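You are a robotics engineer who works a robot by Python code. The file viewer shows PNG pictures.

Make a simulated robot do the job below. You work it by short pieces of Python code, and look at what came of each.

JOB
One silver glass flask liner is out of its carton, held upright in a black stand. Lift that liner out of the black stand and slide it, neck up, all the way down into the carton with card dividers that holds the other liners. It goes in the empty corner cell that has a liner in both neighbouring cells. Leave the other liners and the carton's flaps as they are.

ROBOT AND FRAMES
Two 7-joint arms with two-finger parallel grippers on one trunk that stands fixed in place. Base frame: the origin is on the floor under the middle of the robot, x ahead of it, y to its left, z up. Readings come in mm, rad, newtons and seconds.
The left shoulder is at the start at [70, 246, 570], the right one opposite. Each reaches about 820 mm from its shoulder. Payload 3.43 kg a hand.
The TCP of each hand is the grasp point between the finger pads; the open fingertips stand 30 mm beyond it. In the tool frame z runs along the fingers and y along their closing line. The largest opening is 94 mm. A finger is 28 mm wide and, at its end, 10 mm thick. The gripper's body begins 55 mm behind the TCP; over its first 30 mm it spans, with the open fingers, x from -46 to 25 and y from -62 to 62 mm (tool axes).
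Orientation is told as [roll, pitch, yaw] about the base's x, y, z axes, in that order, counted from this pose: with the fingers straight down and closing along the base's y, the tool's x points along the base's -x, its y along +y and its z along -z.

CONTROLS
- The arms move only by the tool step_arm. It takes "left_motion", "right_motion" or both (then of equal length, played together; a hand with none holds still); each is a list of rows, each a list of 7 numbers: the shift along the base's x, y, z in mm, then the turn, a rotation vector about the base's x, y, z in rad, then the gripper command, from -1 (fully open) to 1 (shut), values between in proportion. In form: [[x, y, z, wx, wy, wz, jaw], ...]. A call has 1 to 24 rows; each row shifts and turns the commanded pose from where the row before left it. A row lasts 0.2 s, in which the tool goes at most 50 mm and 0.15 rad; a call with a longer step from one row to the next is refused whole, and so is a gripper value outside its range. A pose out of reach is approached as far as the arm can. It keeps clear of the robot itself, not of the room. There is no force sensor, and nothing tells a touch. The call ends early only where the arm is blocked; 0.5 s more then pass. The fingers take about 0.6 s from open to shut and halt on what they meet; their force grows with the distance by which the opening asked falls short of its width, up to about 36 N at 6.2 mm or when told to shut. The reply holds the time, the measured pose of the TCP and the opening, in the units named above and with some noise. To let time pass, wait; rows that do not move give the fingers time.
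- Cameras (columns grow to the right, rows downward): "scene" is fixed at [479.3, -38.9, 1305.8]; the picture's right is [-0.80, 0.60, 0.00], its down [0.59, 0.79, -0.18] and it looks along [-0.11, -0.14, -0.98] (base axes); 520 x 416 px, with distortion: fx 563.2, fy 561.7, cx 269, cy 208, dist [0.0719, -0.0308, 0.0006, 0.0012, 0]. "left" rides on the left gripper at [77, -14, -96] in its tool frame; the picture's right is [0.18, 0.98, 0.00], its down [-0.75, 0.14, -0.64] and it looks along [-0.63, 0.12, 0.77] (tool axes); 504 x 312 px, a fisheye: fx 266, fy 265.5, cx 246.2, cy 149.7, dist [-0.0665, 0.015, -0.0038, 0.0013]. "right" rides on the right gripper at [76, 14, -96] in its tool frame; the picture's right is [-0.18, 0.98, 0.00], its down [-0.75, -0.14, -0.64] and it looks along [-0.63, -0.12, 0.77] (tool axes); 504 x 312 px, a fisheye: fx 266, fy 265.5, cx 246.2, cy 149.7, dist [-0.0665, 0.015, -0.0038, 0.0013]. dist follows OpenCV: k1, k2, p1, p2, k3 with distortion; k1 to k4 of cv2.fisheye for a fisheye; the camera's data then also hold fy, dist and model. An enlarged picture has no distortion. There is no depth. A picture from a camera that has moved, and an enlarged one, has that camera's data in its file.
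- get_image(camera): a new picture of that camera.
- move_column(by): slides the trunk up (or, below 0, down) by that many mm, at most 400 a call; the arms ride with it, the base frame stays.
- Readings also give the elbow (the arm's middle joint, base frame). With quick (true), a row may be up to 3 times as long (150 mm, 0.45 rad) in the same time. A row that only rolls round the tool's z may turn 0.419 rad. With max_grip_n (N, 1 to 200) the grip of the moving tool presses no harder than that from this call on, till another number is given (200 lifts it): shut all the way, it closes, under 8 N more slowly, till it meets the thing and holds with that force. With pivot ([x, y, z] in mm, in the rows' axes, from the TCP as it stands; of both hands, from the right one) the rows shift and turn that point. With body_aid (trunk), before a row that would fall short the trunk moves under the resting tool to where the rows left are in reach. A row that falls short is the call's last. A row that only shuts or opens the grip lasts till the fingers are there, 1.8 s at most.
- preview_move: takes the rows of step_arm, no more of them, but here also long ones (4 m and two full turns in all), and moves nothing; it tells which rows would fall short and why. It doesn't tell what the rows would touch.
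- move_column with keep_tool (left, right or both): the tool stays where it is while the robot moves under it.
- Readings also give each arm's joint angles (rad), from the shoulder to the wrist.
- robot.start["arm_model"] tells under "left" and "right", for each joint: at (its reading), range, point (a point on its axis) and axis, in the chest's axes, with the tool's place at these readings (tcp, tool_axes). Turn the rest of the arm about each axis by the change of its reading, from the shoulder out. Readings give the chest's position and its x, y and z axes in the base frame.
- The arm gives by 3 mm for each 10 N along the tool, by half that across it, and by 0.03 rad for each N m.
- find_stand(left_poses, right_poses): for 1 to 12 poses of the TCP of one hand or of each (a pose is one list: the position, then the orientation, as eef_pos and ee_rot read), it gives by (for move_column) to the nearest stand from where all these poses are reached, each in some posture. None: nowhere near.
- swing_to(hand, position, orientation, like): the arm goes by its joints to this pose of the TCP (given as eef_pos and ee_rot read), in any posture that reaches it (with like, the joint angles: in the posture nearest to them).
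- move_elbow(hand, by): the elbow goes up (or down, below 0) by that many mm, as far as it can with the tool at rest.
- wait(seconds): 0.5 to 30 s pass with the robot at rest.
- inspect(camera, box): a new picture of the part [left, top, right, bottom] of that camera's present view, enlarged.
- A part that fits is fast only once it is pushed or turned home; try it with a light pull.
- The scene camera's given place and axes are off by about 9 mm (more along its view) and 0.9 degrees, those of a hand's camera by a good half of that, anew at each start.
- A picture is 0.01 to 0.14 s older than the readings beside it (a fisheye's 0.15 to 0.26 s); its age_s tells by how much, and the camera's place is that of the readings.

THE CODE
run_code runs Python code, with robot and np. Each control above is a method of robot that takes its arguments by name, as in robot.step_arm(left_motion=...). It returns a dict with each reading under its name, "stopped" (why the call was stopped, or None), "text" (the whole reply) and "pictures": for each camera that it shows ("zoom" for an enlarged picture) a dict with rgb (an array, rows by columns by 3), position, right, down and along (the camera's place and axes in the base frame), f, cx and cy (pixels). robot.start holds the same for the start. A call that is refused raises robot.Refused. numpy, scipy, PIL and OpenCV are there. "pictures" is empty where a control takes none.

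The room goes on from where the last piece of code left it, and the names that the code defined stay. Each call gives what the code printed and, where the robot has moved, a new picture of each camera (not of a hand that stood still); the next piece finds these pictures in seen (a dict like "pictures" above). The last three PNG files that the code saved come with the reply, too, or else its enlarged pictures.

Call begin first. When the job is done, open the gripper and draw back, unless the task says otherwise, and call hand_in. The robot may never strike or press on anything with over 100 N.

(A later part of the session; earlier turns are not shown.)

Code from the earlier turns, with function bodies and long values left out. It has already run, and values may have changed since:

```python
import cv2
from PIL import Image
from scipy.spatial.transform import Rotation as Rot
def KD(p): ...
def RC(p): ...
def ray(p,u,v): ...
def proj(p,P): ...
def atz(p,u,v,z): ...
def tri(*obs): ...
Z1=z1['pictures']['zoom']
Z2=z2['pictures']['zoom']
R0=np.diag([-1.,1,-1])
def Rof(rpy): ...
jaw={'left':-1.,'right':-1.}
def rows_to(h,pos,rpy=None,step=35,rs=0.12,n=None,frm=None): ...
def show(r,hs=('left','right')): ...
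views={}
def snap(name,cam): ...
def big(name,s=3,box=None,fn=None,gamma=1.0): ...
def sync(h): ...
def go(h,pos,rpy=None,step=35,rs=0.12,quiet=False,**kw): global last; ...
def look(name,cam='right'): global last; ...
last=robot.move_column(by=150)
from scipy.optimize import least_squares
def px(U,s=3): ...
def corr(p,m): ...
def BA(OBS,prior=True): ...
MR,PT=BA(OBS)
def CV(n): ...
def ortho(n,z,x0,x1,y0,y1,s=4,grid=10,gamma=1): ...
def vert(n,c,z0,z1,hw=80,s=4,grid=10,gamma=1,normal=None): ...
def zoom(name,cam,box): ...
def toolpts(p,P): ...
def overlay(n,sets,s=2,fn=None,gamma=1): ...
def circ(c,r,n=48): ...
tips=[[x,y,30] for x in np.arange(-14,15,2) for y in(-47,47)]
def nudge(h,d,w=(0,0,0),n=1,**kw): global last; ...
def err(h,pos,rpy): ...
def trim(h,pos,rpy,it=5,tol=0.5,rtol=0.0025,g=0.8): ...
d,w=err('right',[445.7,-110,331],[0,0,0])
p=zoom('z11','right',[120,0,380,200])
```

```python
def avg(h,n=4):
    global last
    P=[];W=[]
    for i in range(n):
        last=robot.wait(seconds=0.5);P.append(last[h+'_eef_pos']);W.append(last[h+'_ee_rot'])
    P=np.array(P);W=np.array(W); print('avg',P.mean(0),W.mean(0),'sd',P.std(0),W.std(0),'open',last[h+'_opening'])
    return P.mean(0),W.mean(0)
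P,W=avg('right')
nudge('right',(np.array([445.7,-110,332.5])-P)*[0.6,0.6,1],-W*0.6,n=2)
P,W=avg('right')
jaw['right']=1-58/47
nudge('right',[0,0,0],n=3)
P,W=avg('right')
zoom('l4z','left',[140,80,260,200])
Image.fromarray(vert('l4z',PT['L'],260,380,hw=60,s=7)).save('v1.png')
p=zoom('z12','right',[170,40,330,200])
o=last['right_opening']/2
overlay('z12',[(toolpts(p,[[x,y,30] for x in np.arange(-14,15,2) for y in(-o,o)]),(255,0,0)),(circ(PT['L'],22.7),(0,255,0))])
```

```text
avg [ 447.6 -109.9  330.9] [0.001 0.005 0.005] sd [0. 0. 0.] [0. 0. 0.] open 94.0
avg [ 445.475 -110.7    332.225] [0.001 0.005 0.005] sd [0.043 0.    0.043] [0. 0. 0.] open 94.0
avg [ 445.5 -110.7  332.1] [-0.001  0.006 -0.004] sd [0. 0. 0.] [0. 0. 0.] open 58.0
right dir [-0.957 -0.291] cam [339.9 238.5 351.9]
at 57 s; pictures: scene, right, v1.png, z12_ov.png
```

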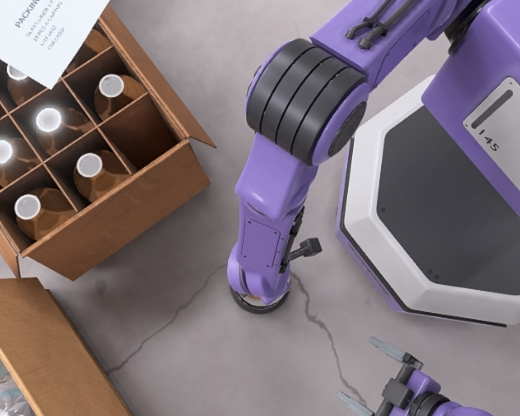

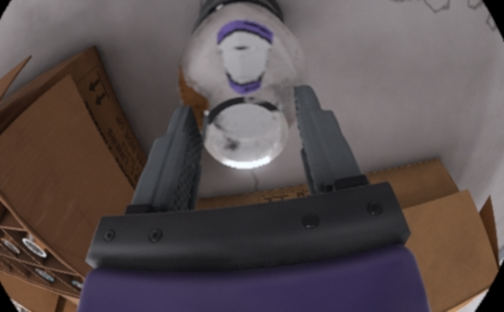

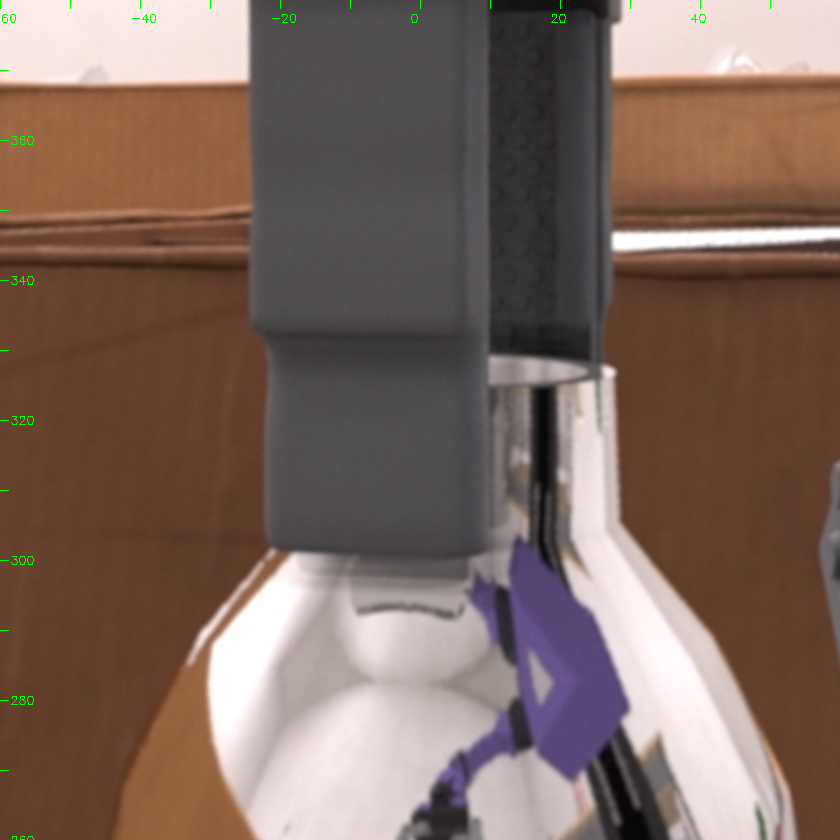

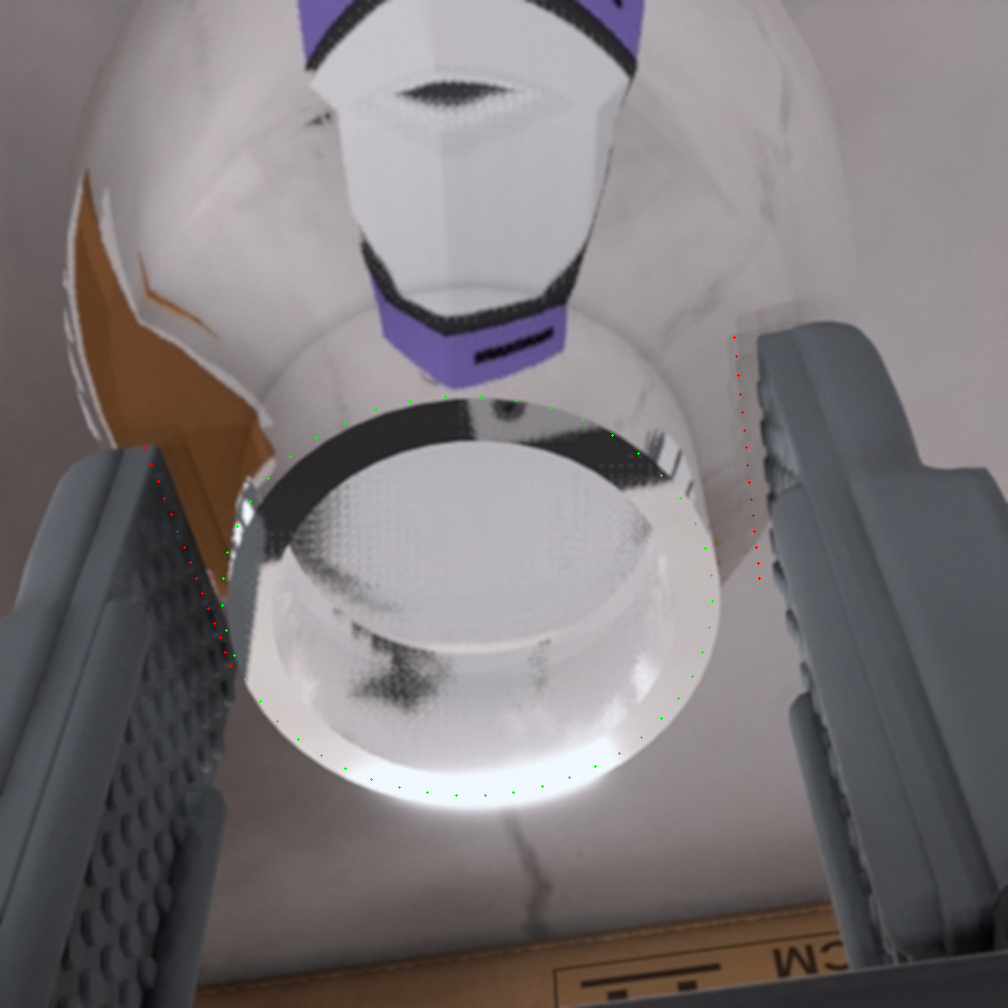

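```python
M=[];T=[]
for n,p in views.items():
    if p['cam']=='right':
        Rt=Rof(p['rpy']).as_matrix()@R0
        T.append(Rt.T@(p['position']-p['tcp'])); M.append(Rt.T@RC(p))
Mm=Rot.from_matrix(np.array(M)).mean(); Tm=np.median(T,0)
for n,t,m in zip([n for n,p in views.items() if p['cam']=='right'],T,M): print(n,t,(Rot.from_matrix(m)*Mm.inv()).as_rotvec()*1000)
def fk(h,r):
    m=robot.start['arm_model'][h]; q=np.array(r[h+'_joint angles'])-m['at']
    R=np.eye(3);t=np.zeros(3)
    for a,pt,dq in zip(m['axis'],m['point'],q):
        a=np.array(a)/np.linalg.norm(a);Ri=Rot.from_rotvec(a*dq).as_matrix();ti=np.array(pt)-Ri@pt
        t=R@ti+t;R=R@Ri
    C=np.array(r['chest axes']).T
    return C@(R@m['tcp']+t)+r['chest position'],Rot.from_matrix(C@R@np.array(m['tool_axes']).T@R0).as_euler('xyz')
print(fk('right',last),last['right_eef_pos'],last['right_ee_rot'])
def tool_from_pic(p):
    Rt=RC(p)@Mm.as_matrix().T
    return p['position']-Rt@Tm,Rot.from_matrix(Rt@R0).as_euler('xyz')
for n in('z10','z11','z12'): print(n,tool_from_pic(views[n]),views[n]['tcp'],views[n]['rpy'])
```

```text
r1 [ 77.192  14.296 -96.032] [2.109 0.12  0.417]
r2 [ 76.4  15.5 -95.9] [-0.009 -0.153  1.276]
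r3 [ 76.1  14.  -97.3] [-0.076  0.03  -0.416]
r4 [ 77.894  14.364 -98.788] [-2.246 -0.708  0.983]
r5 [ 76.868  14.749 -96.83 ] [ 0.207 -0.906  0.041]
r6 [ 74.152  15.167 -98.669] [ 1.52   0.556 -3.696]
r7 [ 75.432  13.827 -97.268] [-0.457 -1.533 -1.126]
r8 [ 75.058  15.511 -97.869] [-0.083  2.608  0.523]
r9 [ 77.575  13.884 -98.1  ] [ 0.359 -0.457  0.204]
r0 [ 76.7  15.3 -98.7] [ 1.779  0.11  -0.031]
z_top [ 75.77   14.335 -97.017] [-0.006  1.038  3.067]
r10 [ 77.995  13.721 -97.711] [-0.141  0.044 -0.766]
z10 [ 77.995  13.721 -97.711] [-0.141  0.044 -0.766]
z11 [ 78.916  14.69  -97.392] [-1.588  0.07   1.007]
z12 [ 76.546  14.799 -97.357] [-1.228 -0.865 -0.718]
(array([ 445.921, -111.042,  332.662]), array([ 0.   ,  0.004, -0.004])) [445.5, -110.7, 332.1] [-0.001, 0.006, -0.004]
z10 (array([ 445.712, -108.373,  376.232]), array([ 0.001,  0.01 , -0.   ])) [ 447.  -107.8  375.9] [ 0.001  0.01  -0.001]
z11 (array([ 445.355, -109.505,  330.884]), array([0.003, 0.005, 0.004])) [ 447.6 -109.9  330.9] [0.001 0.005 0.005]
z12 (array([ 445.746, -110.093,  332.108]), array([ 0.   ,  0.005, -0.003])) [ 445.5 -110.7  332.1] [-0.001  0.006 -0.004]
at 57 s; pictures: none, as the robot has not moved
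```

```python
zoom('l5a','left',[140,0,300,160])
jaw['right']=1.0
nudge('right',[0,0,0],n=1,max_grip_n=22); show(last,('right',))
last=robot.wait(seconds=1.0); show(last,('right',))
zoom('z13','right',[170,40,330,200]); zoom('l5b','left',[140,0,300,160])
nudge('right',[0,0,12],n=4); show(last,('right',))
last=robot.wait(seconds=1.0)
zoom('z14','right',[170,40,330,200]); zoom('l5c','left',[140,0,300,160])
Image.fromarray(np.hstack([views[n]['rgb'] for n in('z12','z13','z14')])).save('a.png')
Image.fromarray(np.hstack([vert(n,PT['L'],60,360,hw=80,s=3) for n in('l5a','l5b','l5c')])).save('b.png')
```

```text
t 58.4 stopped None
  right [445.0, -110.7, 333.3] [-0.007, 0.005, -0.003] open 45.2 elbow [332.0, -180.2, 830.5] q [2.058, -0.211, 0.234, 1.742, -0.262, -0.387, 0.738]
t 59.4 stopped None
  right [444.9, -110.5, 333.2] [-0.007, 0.005, -0.003] open 45.2 elbow [332.0, -180.2, 830.5] q [2.058, -0.211, 0.234, 1.742, -0.262, -0.387, 0.738]
t 60.5 stopped None
  right [445.7, -109.5, 344.2] [0.0, 0.004, -0.004] open 44.8 elbow [329.2, -181.8, 839.6] q [2.094, -0.195, 0.248, 1.768, -0.257, -0.398, 0.733]
right dir [-0.957 -0.291] cam [339.9 238.5 351.9]
right dir [-0.957 -0.291] cam [339.9 238.5 351.9]
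right dir [-0.957 -0.291] cam [339.9 238.4 351.9]
at 62 s; pictures: scene, right, a.png, b.png
```

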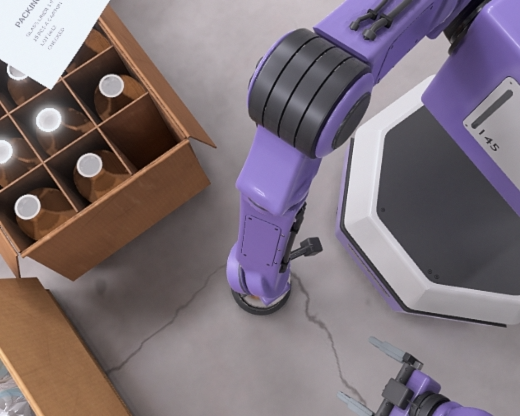

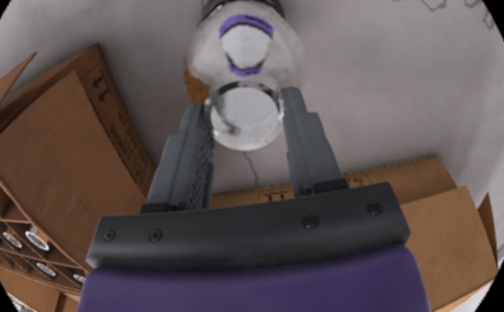

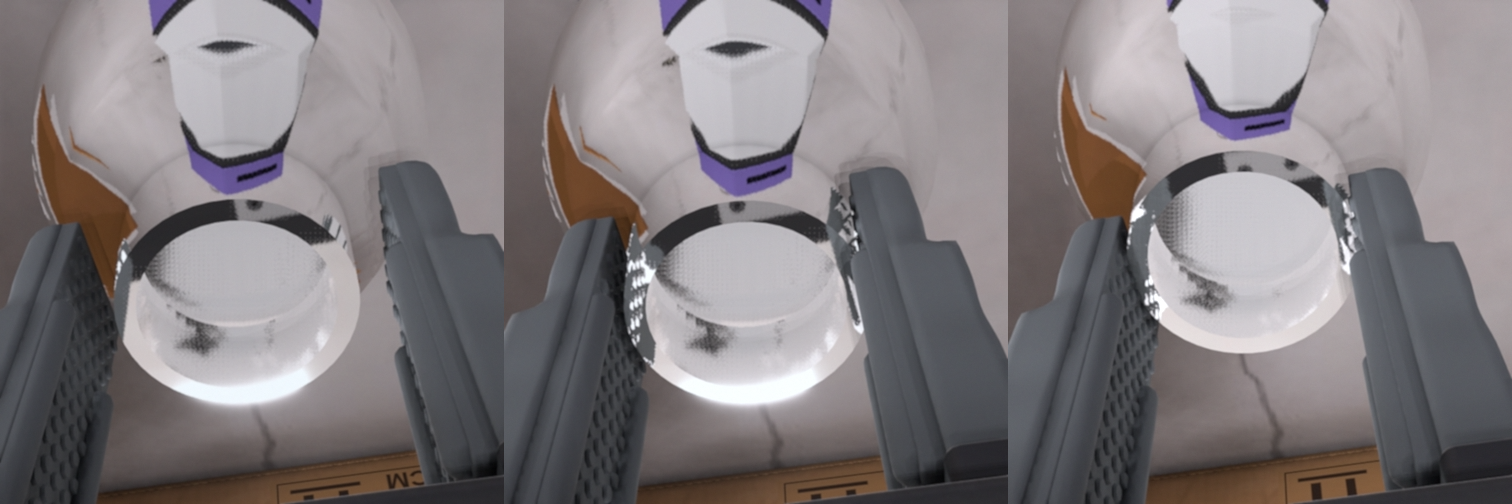

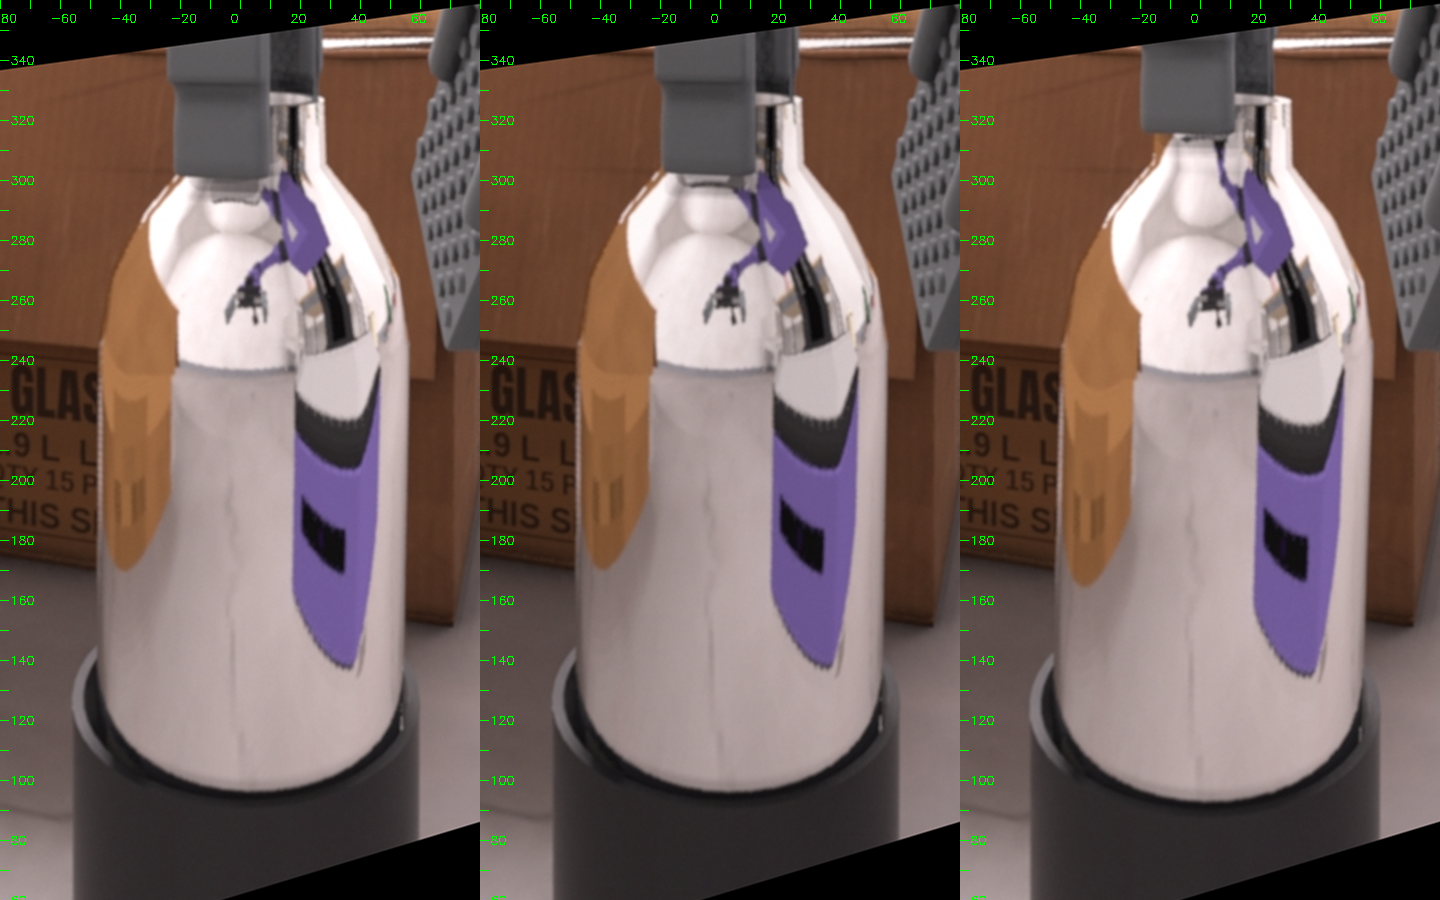

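```python
zoom('l6a','left',[160,0,280,60]); 
jaw['right']=1-62/47
nudge('right',[0,0,0],n=4); show(last,('right',))
last=robot.wait(seconds=1.0)
zoom('z15','right',[170,40,330,200]); zoom('l6b','left',[140,0,300,160]); zoom('z15b','right',[190,0,300,60]);
zoom('s2','scene',[210,230,310,330])
Image.fromarray(np.hstack([views[n]['rgb'] for n in('z12','z15')])).save('a.png')
Image.fromarray(np.hstack([vert(n,PT['L'],60,360,hw=80,s=3) for n in('l5a','l5c','l6b')])).save('b.png')
Image.fromarray(np.hstack([Z2['rgb'],views['s2']['rgb']])).save('c.png')
```

```text
t 62.9 stopped None
  right [445.9, -109.9, 344.1] [-0.003, 0.007, -0.003] open 62.3 elbow [329.2, -181.8, 839.6] q [2.093, -0.194, 0.248, 1.766, -0.255, -0.401, 0.733]
right dir [-0.957 -0.291] cam [339.9 238.5 351.9]
right dir [-0.957 -0.291] cam [339.9 238.4 351.9]
right dir [-0.957 -0.291] cam [339.9 238.5 351.9]
at 64 s; pictures: scene, right, a.png, b.png, c.png
```

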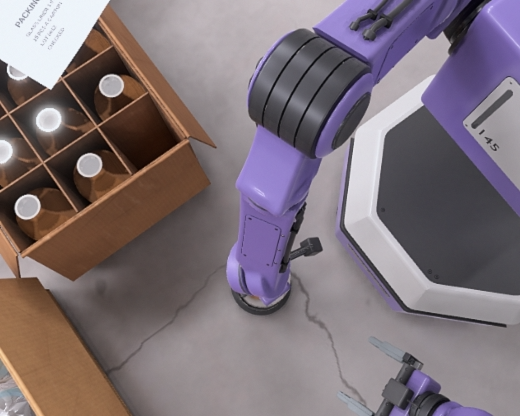

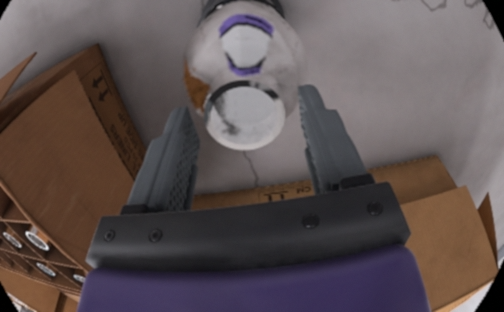

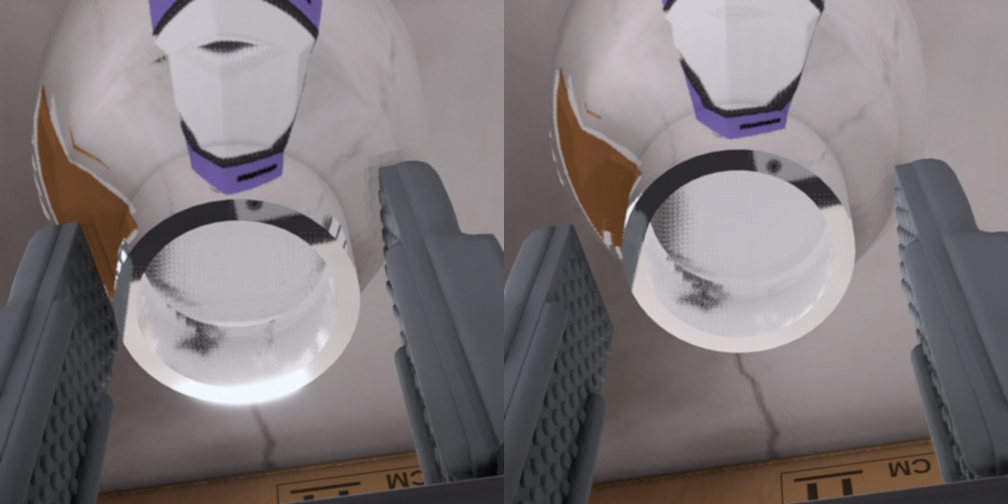

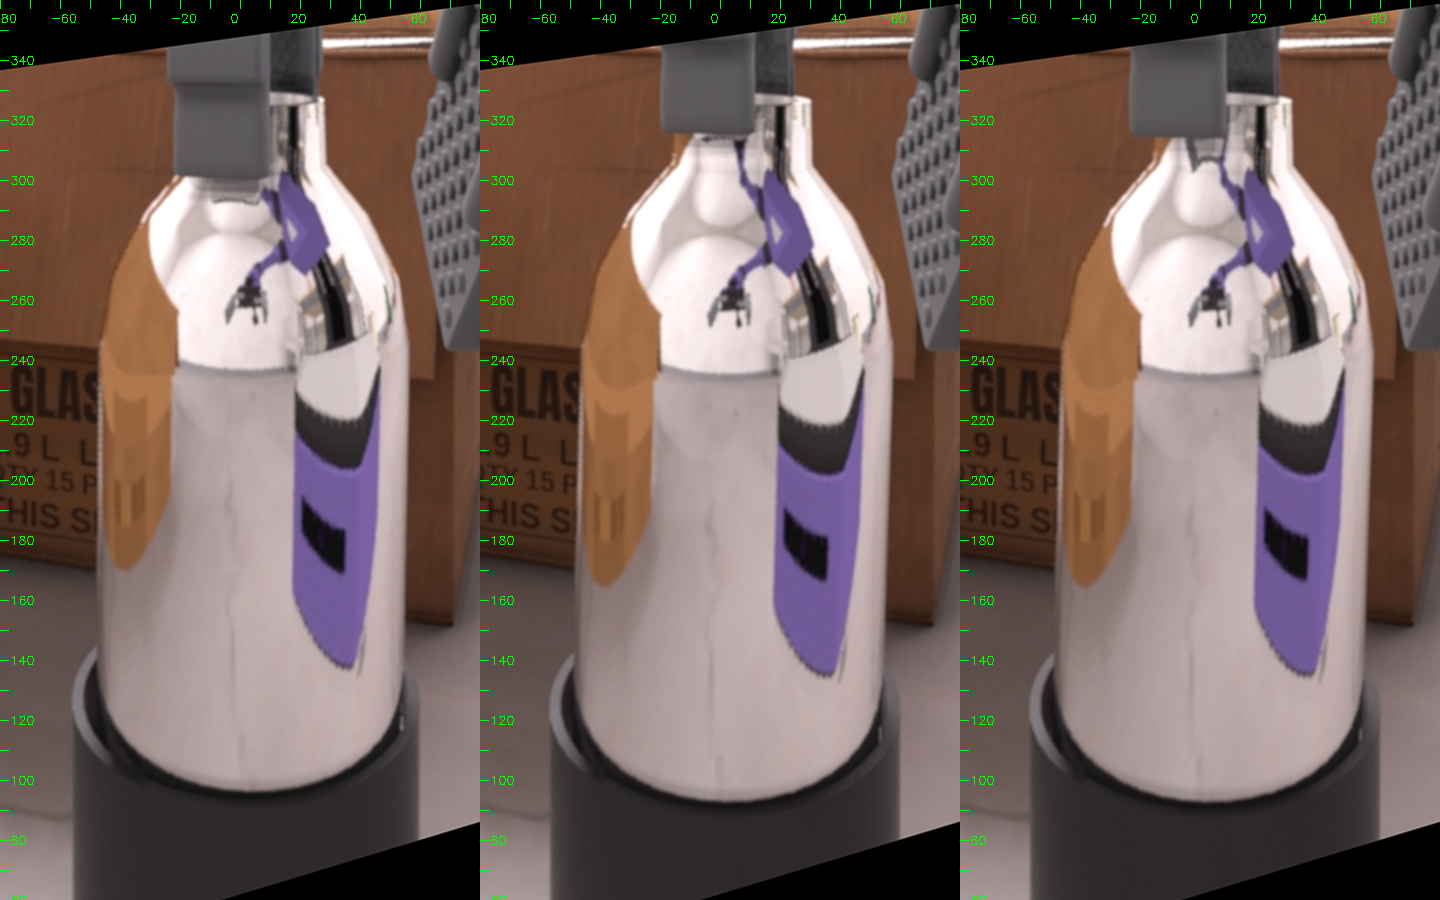

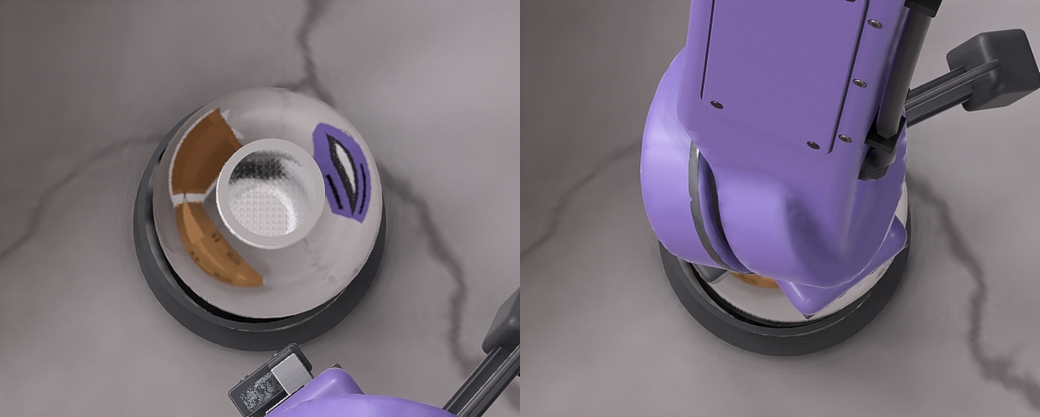

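```python
views['Z1']=dict(Z1,cam='scene');views['Z2']=dict(Z2,cam='scene')
SO=[('Z1','X11',(133,175)),('Z1','X21',(58,228)),('Z1','A',(203,127)),('Z1','B',(181,241)),('Z1','Na',(152,118)),('Z1','Nb',(121,228)),('Z1','Nc',(66,165)),('Z1','Nd',(37,287)),('Z2','L',(271,193)),('Z1','F',(288,255)),('Z1','G',(297,204))]
def res(m): return np.r_[np.concatenate([(proj(corr(views[v],m),PT[n])[0]-u)/(views[v]['f']/786) for v,n,u in SO]),m[:3]/8,m[3:]/0.015]
s=least_squares(res,np.zeros(6),loss='soft_l1',x_scale='jac');MS=s.x;print(MS,s.fun.round(1))
print('stand before',atz(CV('Z2'),260,227,5),'after',atz(CV('s2'),265,231,5))
jaw['right']=-1; nudge('right',[0,0,0],n=3)
nudge('right',[0,0,60],n=4)
go('right',[380,-190,420],[0,0,0.5])
look('r11'); zoom('s3','scene',[210,230,310,330])
uv=proj(CV('r11'),[[446,-110,320],[446,-110,0]]);print(uv)
zoom('z16','right',[230,0,420,190])
Image.fromarray(np.hstack([Z2['rgb'],views['s3']['rgb']])).save('c.png')
big('z16',2,gamma=0.6)
```

```text
[-5.26  -6.542 -1.842  0.014 -0.001 -0.003] [-1.4  0.3 -0.9 -1.7 -0.7  0.7 -1.7 -0.   1.   0.5  0.4  0.3  0.8  0.5 -0.3 -0.7  0.6 -0.3  1.1 -0.5  0.2 -0.  -0.7 -0.8 -0.2  0.9 -0.1 -0.2]
stand before [ 452.047 -119.271    5.   ] after [ 451.154 -115.874    5.   ]
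t 67.7 stopped None
  right [377.9, -189.0, 418.0] [0.003, -0.003, 0.506] open 93.8 elbow [281.3, -259.4, 921.6] q [2.423, 0.063, 0.204, 2.215, -0.595, -0.328, 0.349]
[[298.832 153.643]
 [271.733  51.066]]
at 68 s; pictures: scene, right, c.png, z16.png
```

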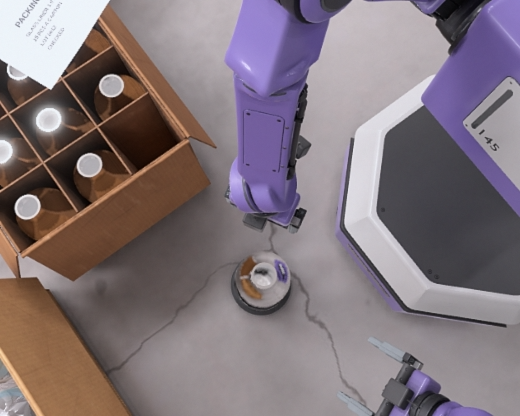

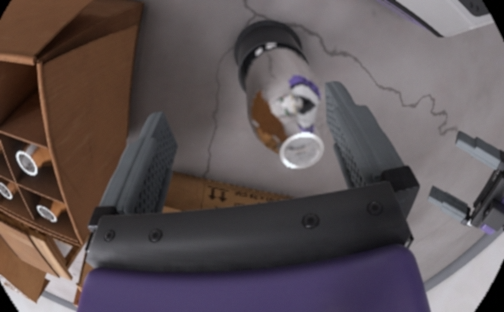

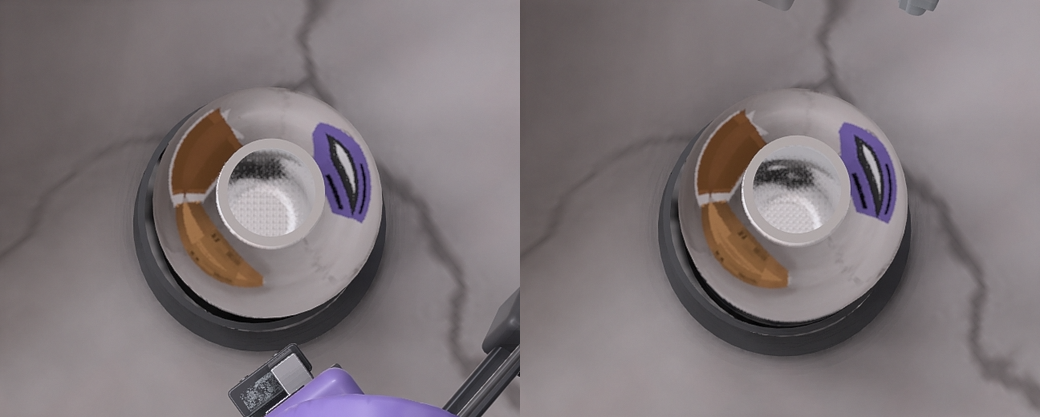

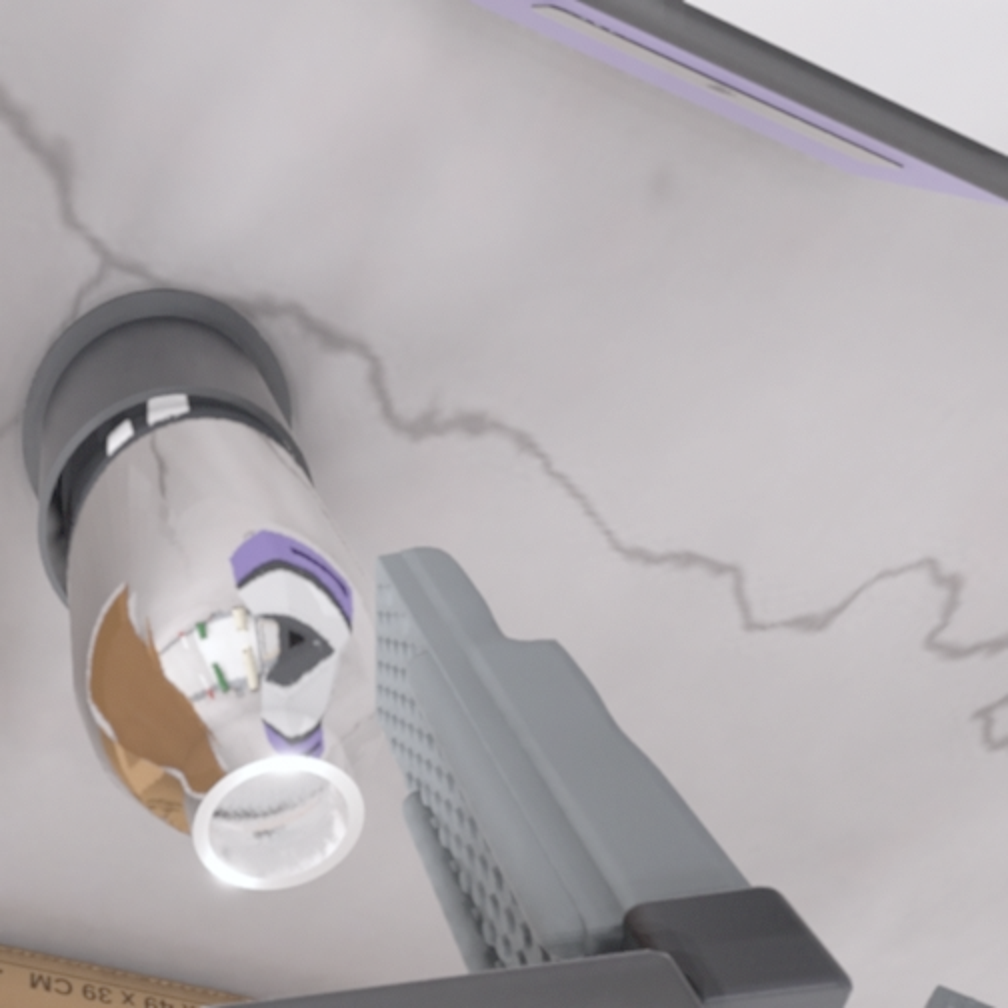

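```python
def fitcirc(n,pts,z,s=2):
    P=np.array([atz(CV(n),*px(u,s),z)[:2] for u in pts])
    r=least_squares(lambda x:np.linalg.norm(P-x[:2],axis=1)-x[2],np.r_[P.mean(0),50]); return r.x.round(1),r.fun.round(1)
ims=[ortho(n,z,366,536,-200,-30,s=3,gamma=0.6) for z in(6,125) for n in('z16','s3','z10')]
Image.fromarray(np.vstack([np.hstack(ims[:3]),np.hstack(ims[3:])])).save('a.png')
ims=[ortho(n,320,406,486,-150,-70,s=6) for n in('z16','s3','z15')]
Image.fromarray(np.hstack(ims)).save('b.png')
```

```text
at 68 s; pictures: a.png, b.png
```

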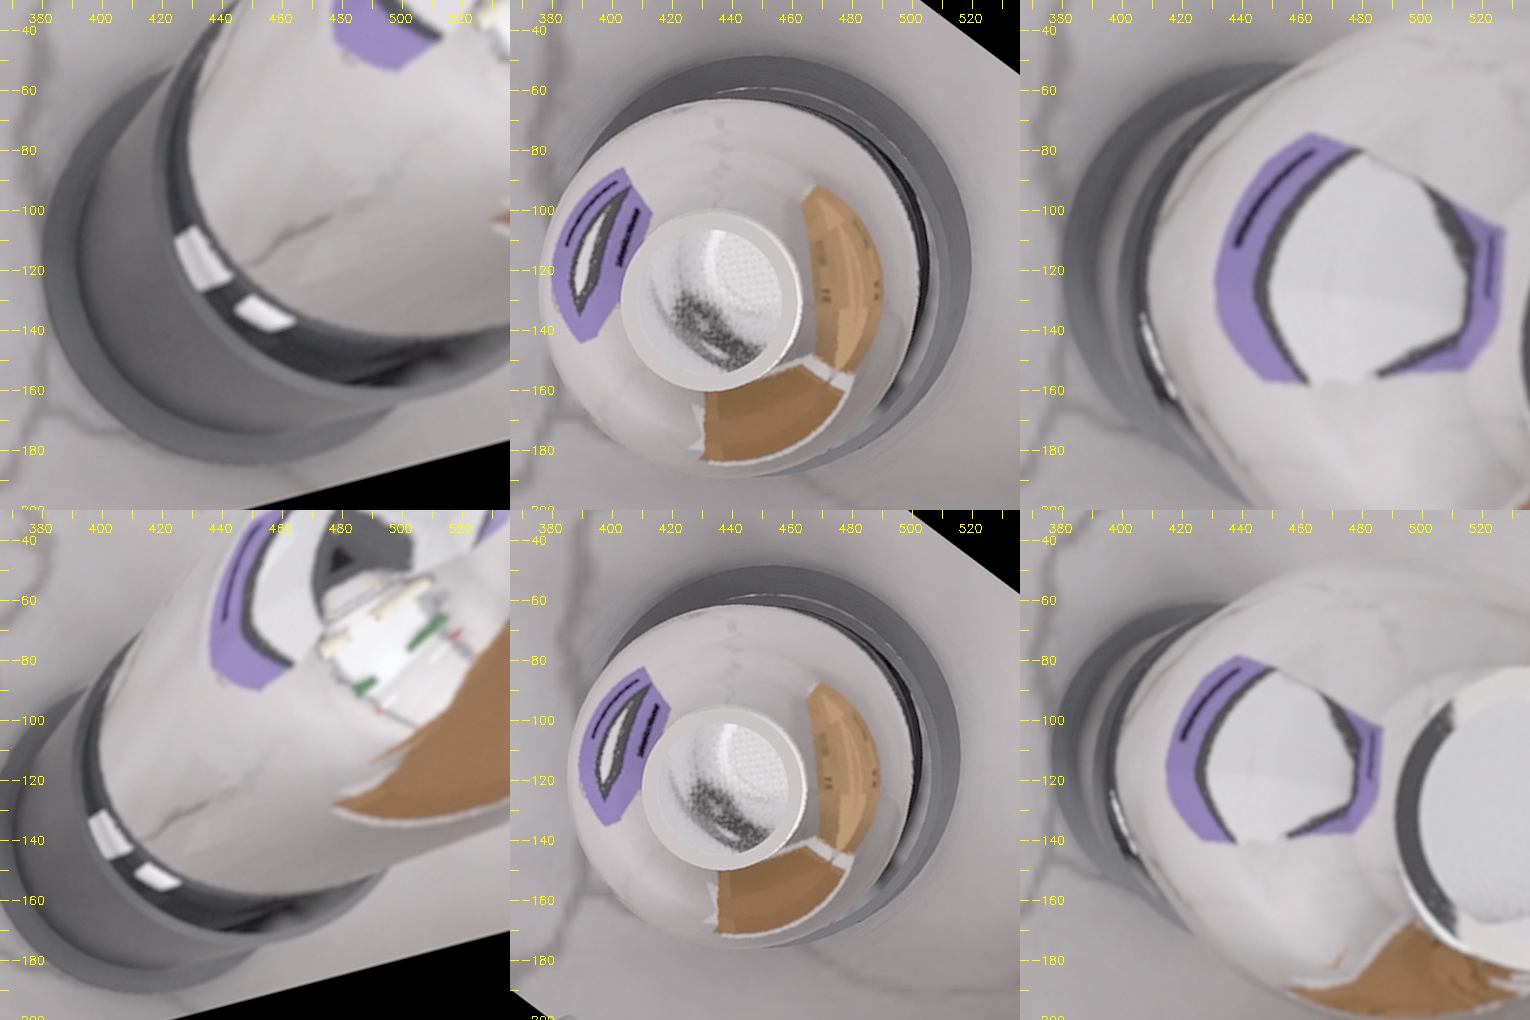

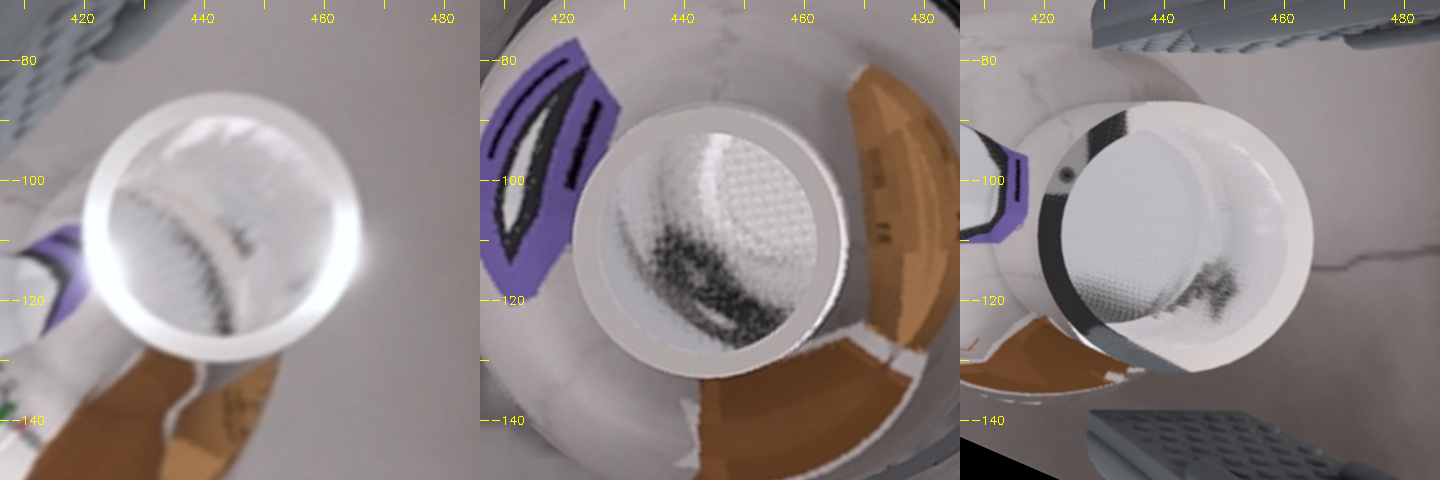

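```python
RP=[-0.02,-0.022,0]
go('right',[442,-108,420],RP)
d,w=err('right',[442,-108,365],RP); nudge('right',d,w,n=4); show(last,('right',))
d,w=err('right',[442.4,-108.7,345],RP); nudge('right',d*[.7,.7,1],w*.7,n=3); show(last,('right',))
jaw['right']=1-60/47
d,w=err('right',[442.4,-108.7,332.3],RP); nudge('right',d*[.6,.6,1],w*.5,n=4); show(last,('right',))
last=robot.wait(seconds=0.5)
p=zoom('z17','right',[170,40,330,200]); zoom('l7','left',[140,0,300,160]); print(tool_from_pic(p),fk('right',last))
Image.fromarray(np.hstack([views[n]['rgb'] for n in('z12','z17')])).save('a.png')
Image.fromarray(np.hstack([vert(n,PT['L'],60,360,hw=80,s=3) for n in('l5a','l7')])).save('b.png')
```

```text
t 69.8 stopped None
  right [442.3, -107.1, 420.1] [-0.024, -0.021, -0.006] open 93.8 elbow [295.7, -189.4, 899.7] q [2.34, -0.171, 0.314, 1.908, -0.208, -0.503, 0.778]
t 71.2 stopped None
  right [445.0, -109.3, 365.4] [-0.016, -0.024, 0.005] open 93.8 elbow [319.4, -177.4, 859.7] q [2.168, -0.208, 0.264, 1.82, -0.29, -0.394, 0.78]
t 72.2 stopped None
  right [442.8, -107.3, 345.6] [-0.016, -0.024, 0.005] open 93.8 elbow [325.7, -173.0, 846.0] q [2.112, -0.232, 0.243, 1.796, -0.298, -0.354, 0.777]
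t 73.6 stopped None
  right [441.1, -109.8, 329.6] [-0.024, -0.019, -0.003] open 59.8 elbow [330.1, -167.3, 831.4] q [2.068, -0.248, 0.223, 1.768, -0.298, -0.342, 0.778]
(array([ 440.921, -108.868,  331.522]), array([-0.024, -0.019, -0.004])) (array([ 441.663, -110.495,  331.353]), array([-0.023, -0.019, -0.002]))
right dir [-0.957 -0.291] cam [339.9 238.5 351.9]
right dir [-0.957 -0.291] cam [339.9 238.5 351.9]
at 74 s; pictures: scene, right, a.png, b.png
```

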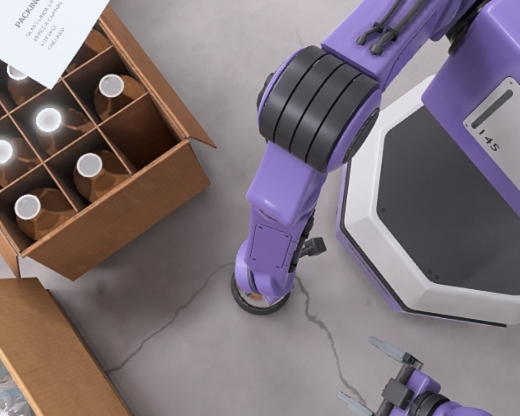

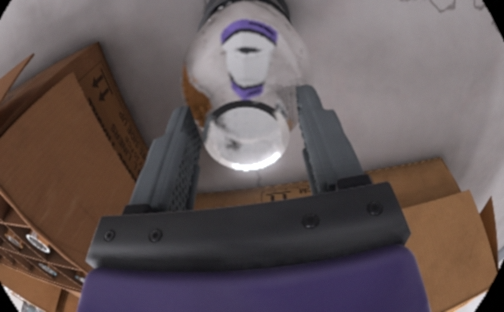

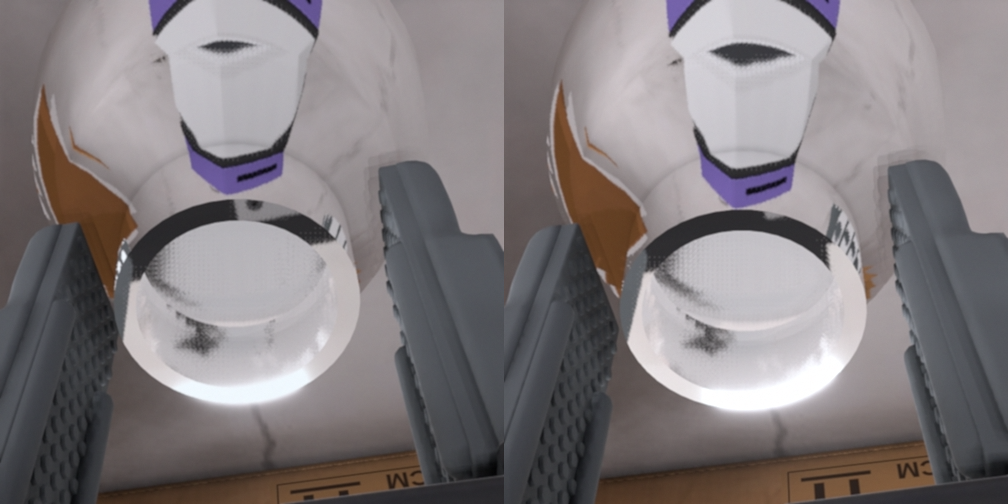

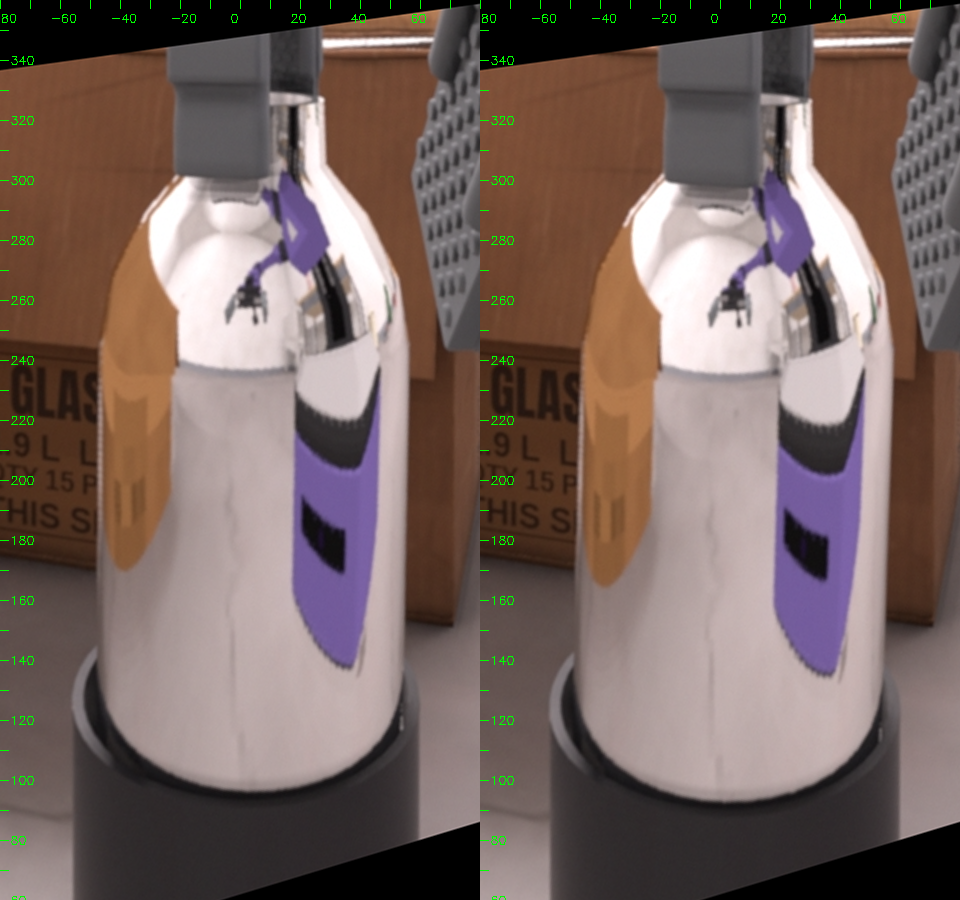

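```python
nudge('right',[1,0,0.5],n=1)
jaw['right']=1-51/47; nudge('right',[0,0,0],n=2)
jaw['right']=1.0
nudge('right',[0,0,0],n=1,max_grip_n=38); last=robot.wait(seconds=1.0); show(last,('right',))
zoom('z18','right',[170,40,330,200]); zoom('l8a','left',[140,0,300,160])
nudge('right',[7,-6.5,1],[0.021,0.021,0],n=5); show(last,('right',))
zoom('l8b','left',[140,0,300,160])
nudge('right',[0,0,9],n=5); show(last,('right',))
zoom('z19','right',[170,40,330,200]); zoom('l8c','left',[140,0,300,160])
last=robot.wait(seconds=4.0); show(last,('right',))
zoom('z20','right',[170,40,330,200]); zoom('l8d','left',[140,0,300,160])
Image.fromarray(np.hstack([views[n]['rgb'] for n in('z18','z19','z20')])).save('a.png')
Image.fromarray(np.hstack([vert(n,PT['L'],60,360,hw=70,s=3) for n in('l8a','l8b','l8c','l8d')])).save('b.png')
```

```text
t 78.0 stopped None
  right [442.6, -109.2, 332.4] [-0.022, -0.023, -0.003] open 44.6 elbow [327.6, -167.5, 834.3] q [2.073, -0.251, 0.225, 1.766, -0.295, -0.342, 0.78]
t 79.4 stopped None
  right [449.0, -115.4, 331.8] [0.0, -0.001, -0.001] open 44.3 elbow [335.2, -185.8, 830.7] q [2.054, -0.18, 0.232, 1.744, -0.298, -0.379, 0.74]
t 81.0 stopped None
  right [451.1, -116.3, 340.8] [-0.002, 0.001, -0.001] open 44.3 elbow [331.4, -186.3, 840.1] q [2.08, -0.175, 0.241, 1.758, -0.29, -0.398, 0.742]
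t 85.0 stopped None
  right [451.1, -116.4, 340.8] [-0.002, -0.001, -0.001] open 44.3 elbow [331.4, -186.3, 840.1] q [2.08, -0.175, 0.241, 1.758, -0.29, -0.398, 0.742]
right dir [-0.957 -0.291] cam [339.9 238.5 352. ]
right dir [-0.957 -0.291] cam [339.9 238.5 351.9]
right dir [-0.957 -0.29 ] cam [340.  238.5 351.8]
right dir [-0.957 -0.29 ] cam [340.  238.5 351.8]
at 85 s; pictures: scene, right, a.png, b.png
```

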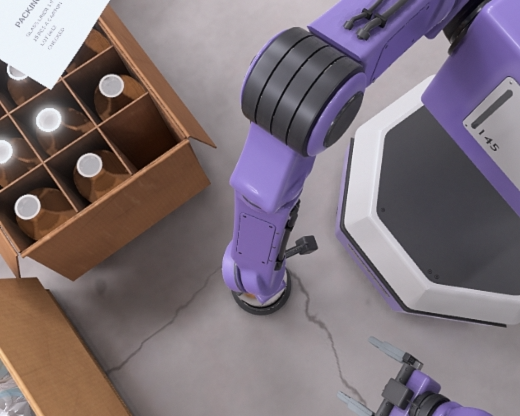

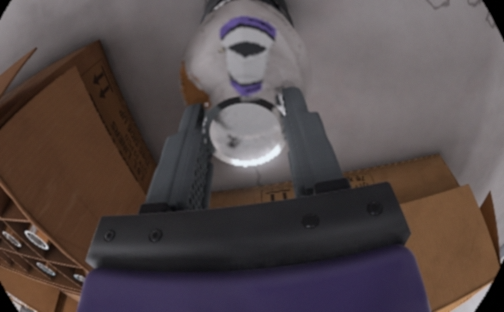

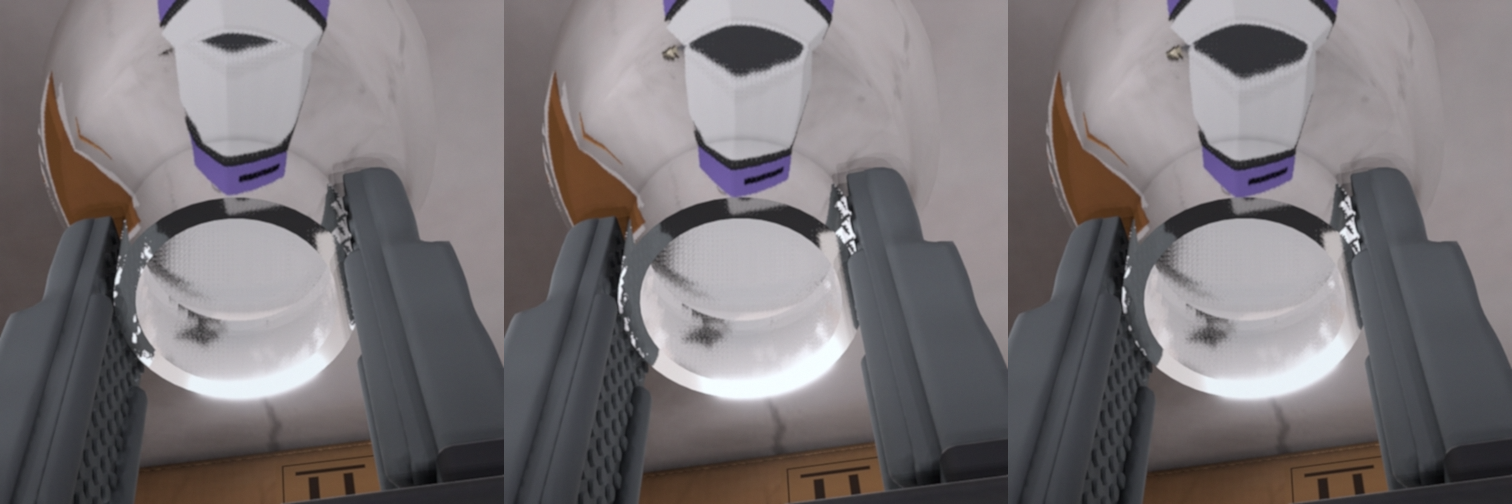

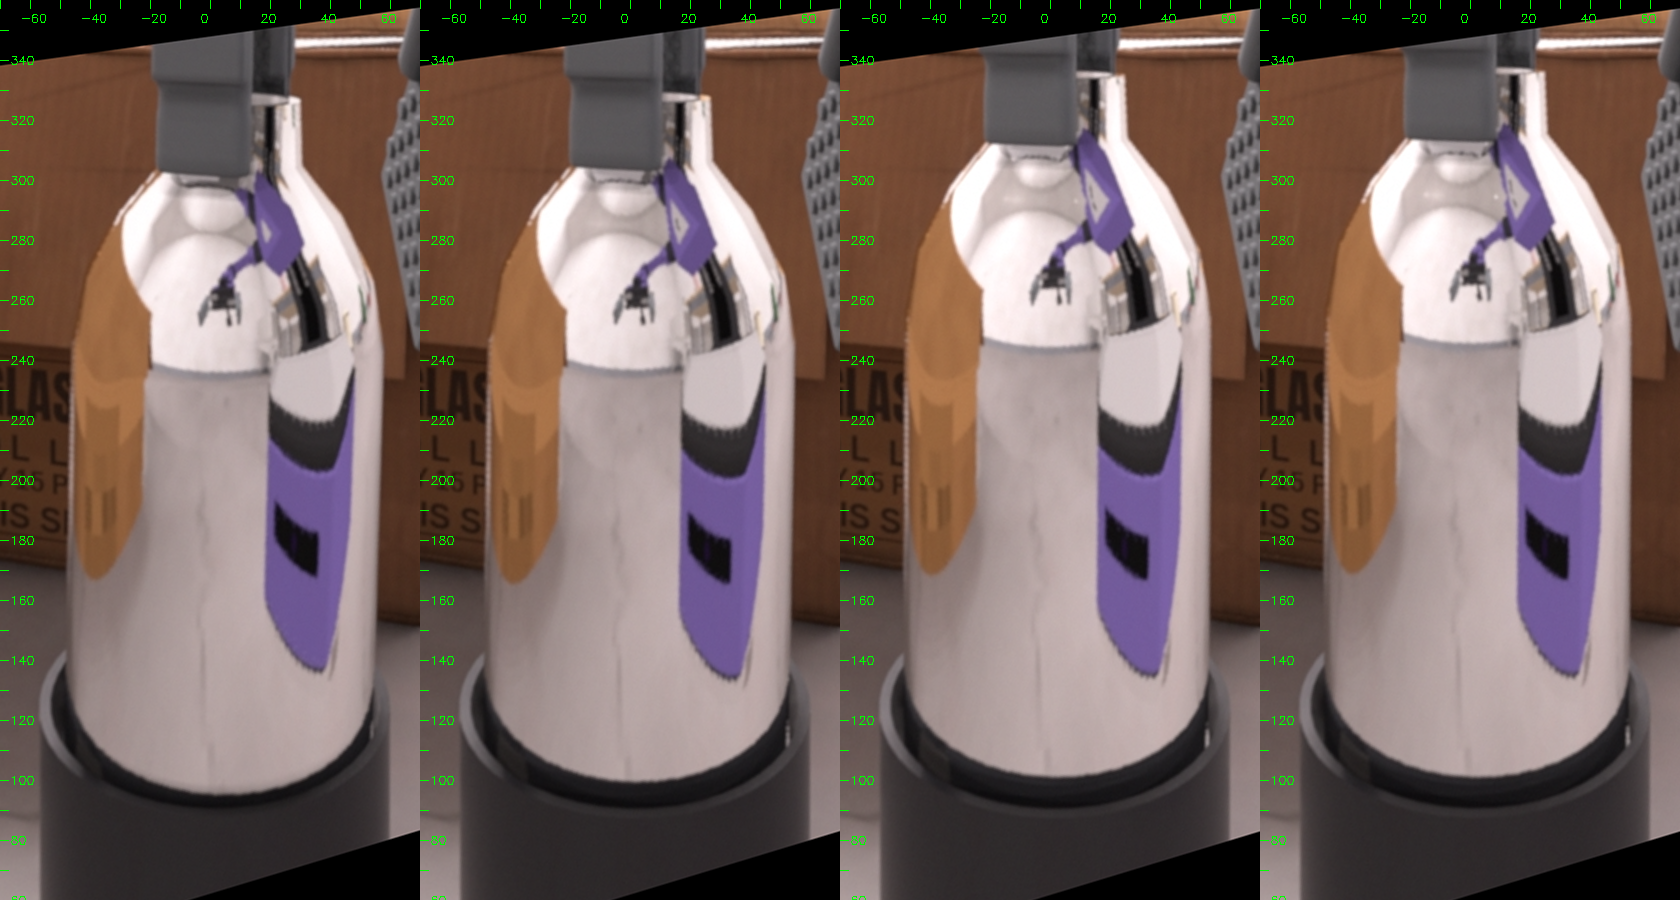

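```python
def seg(a,b,n): return [list(map(float,[*((np.array(b)-a)/n),0,0,0,1]))]*n
a=np.array(last['right_eef_pos']);b=np.array([450,-116,685]);c=np.array([467,-453,685]);d=np.array([467,-453,330])
print(robot.preview_move(right_motion=seg(a,b,8)+seg(b,c,8)+seg(c,d,8))['text'])
def smooth(h,d,w=(0,0,0),n=12,**kw):
    global last
    k=np.minimum(np.minimum(np.arange(1,n+1),np.arange(n,0,-1)),4).astype(float);k/=k.sum()
    rows=[list(map(float,[*(np.array(d)*f),*(np.array(w)*f),jaw[h]])) for f in k]
    last=robot.step_arm(**{h+'_motion':rows},**kw); sync(h)
    if last['stopped']: print('STOPPED',last['text']); raise RuntimeError('stopped')
    return last
def slip(ref='z20'):
    p=zoom('zs','right',[170,40,330,200])
    def edge(im):
        g=cv2.GaussianBlur(im.astype(np.float32).mean(2),(0,0),1.5)[180:240,170:215]
        return g
    g0=views[ref]['rgb'].astype(np.float32).mean(2);g1=p['rgb'].astype(np.float32).mean(2)
    t=g0[190:260,160:225]; m=cv2.matchTemplate(g1[130:300,130:255],t,cv2.TM_CCOEFF_NORMED); y,x=np.unravel_index(m.argmax(),m.shape)
    print('rim shift px',x-30,y-60,'score',round(float(m.max()),2),'open',last['right_opening']); return y-60
smooth('right',[0,0,45],n=12); show(last,('right',)); s=slip()
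zoom('l9a','left',[140,0,300,160])
Image.fromarray(np.hstack([views[n]['rgb'] for n in('z20','zs')])).save('a.png')
Image.fromarray(np.hstack([vert(n,PT['L'],60,360,hw=70,s=3) for n in('l8d','l9a')])).save('b.png')
```

```text
every row is in reach
t 87.8 stopped None
  right [449.4, -116.2, 387.0] [-0.004, -0.001, -0.001] open 44.3 elbow [313.7, -197.6, 870.4] q [2.215, -0.14, 0.281, 1.838, -0.255, -0.469, 0.747]
rim shift px 0 0 score 0.99 open 44.3
right dir [-0.957 -0.29 ] cam [340.  238.5 351.8]
right dir [-0.957 -0.29 ] cam [340.  238.4 351.8]
at 88 s; pictures: scene, right, a.png, b.png
```

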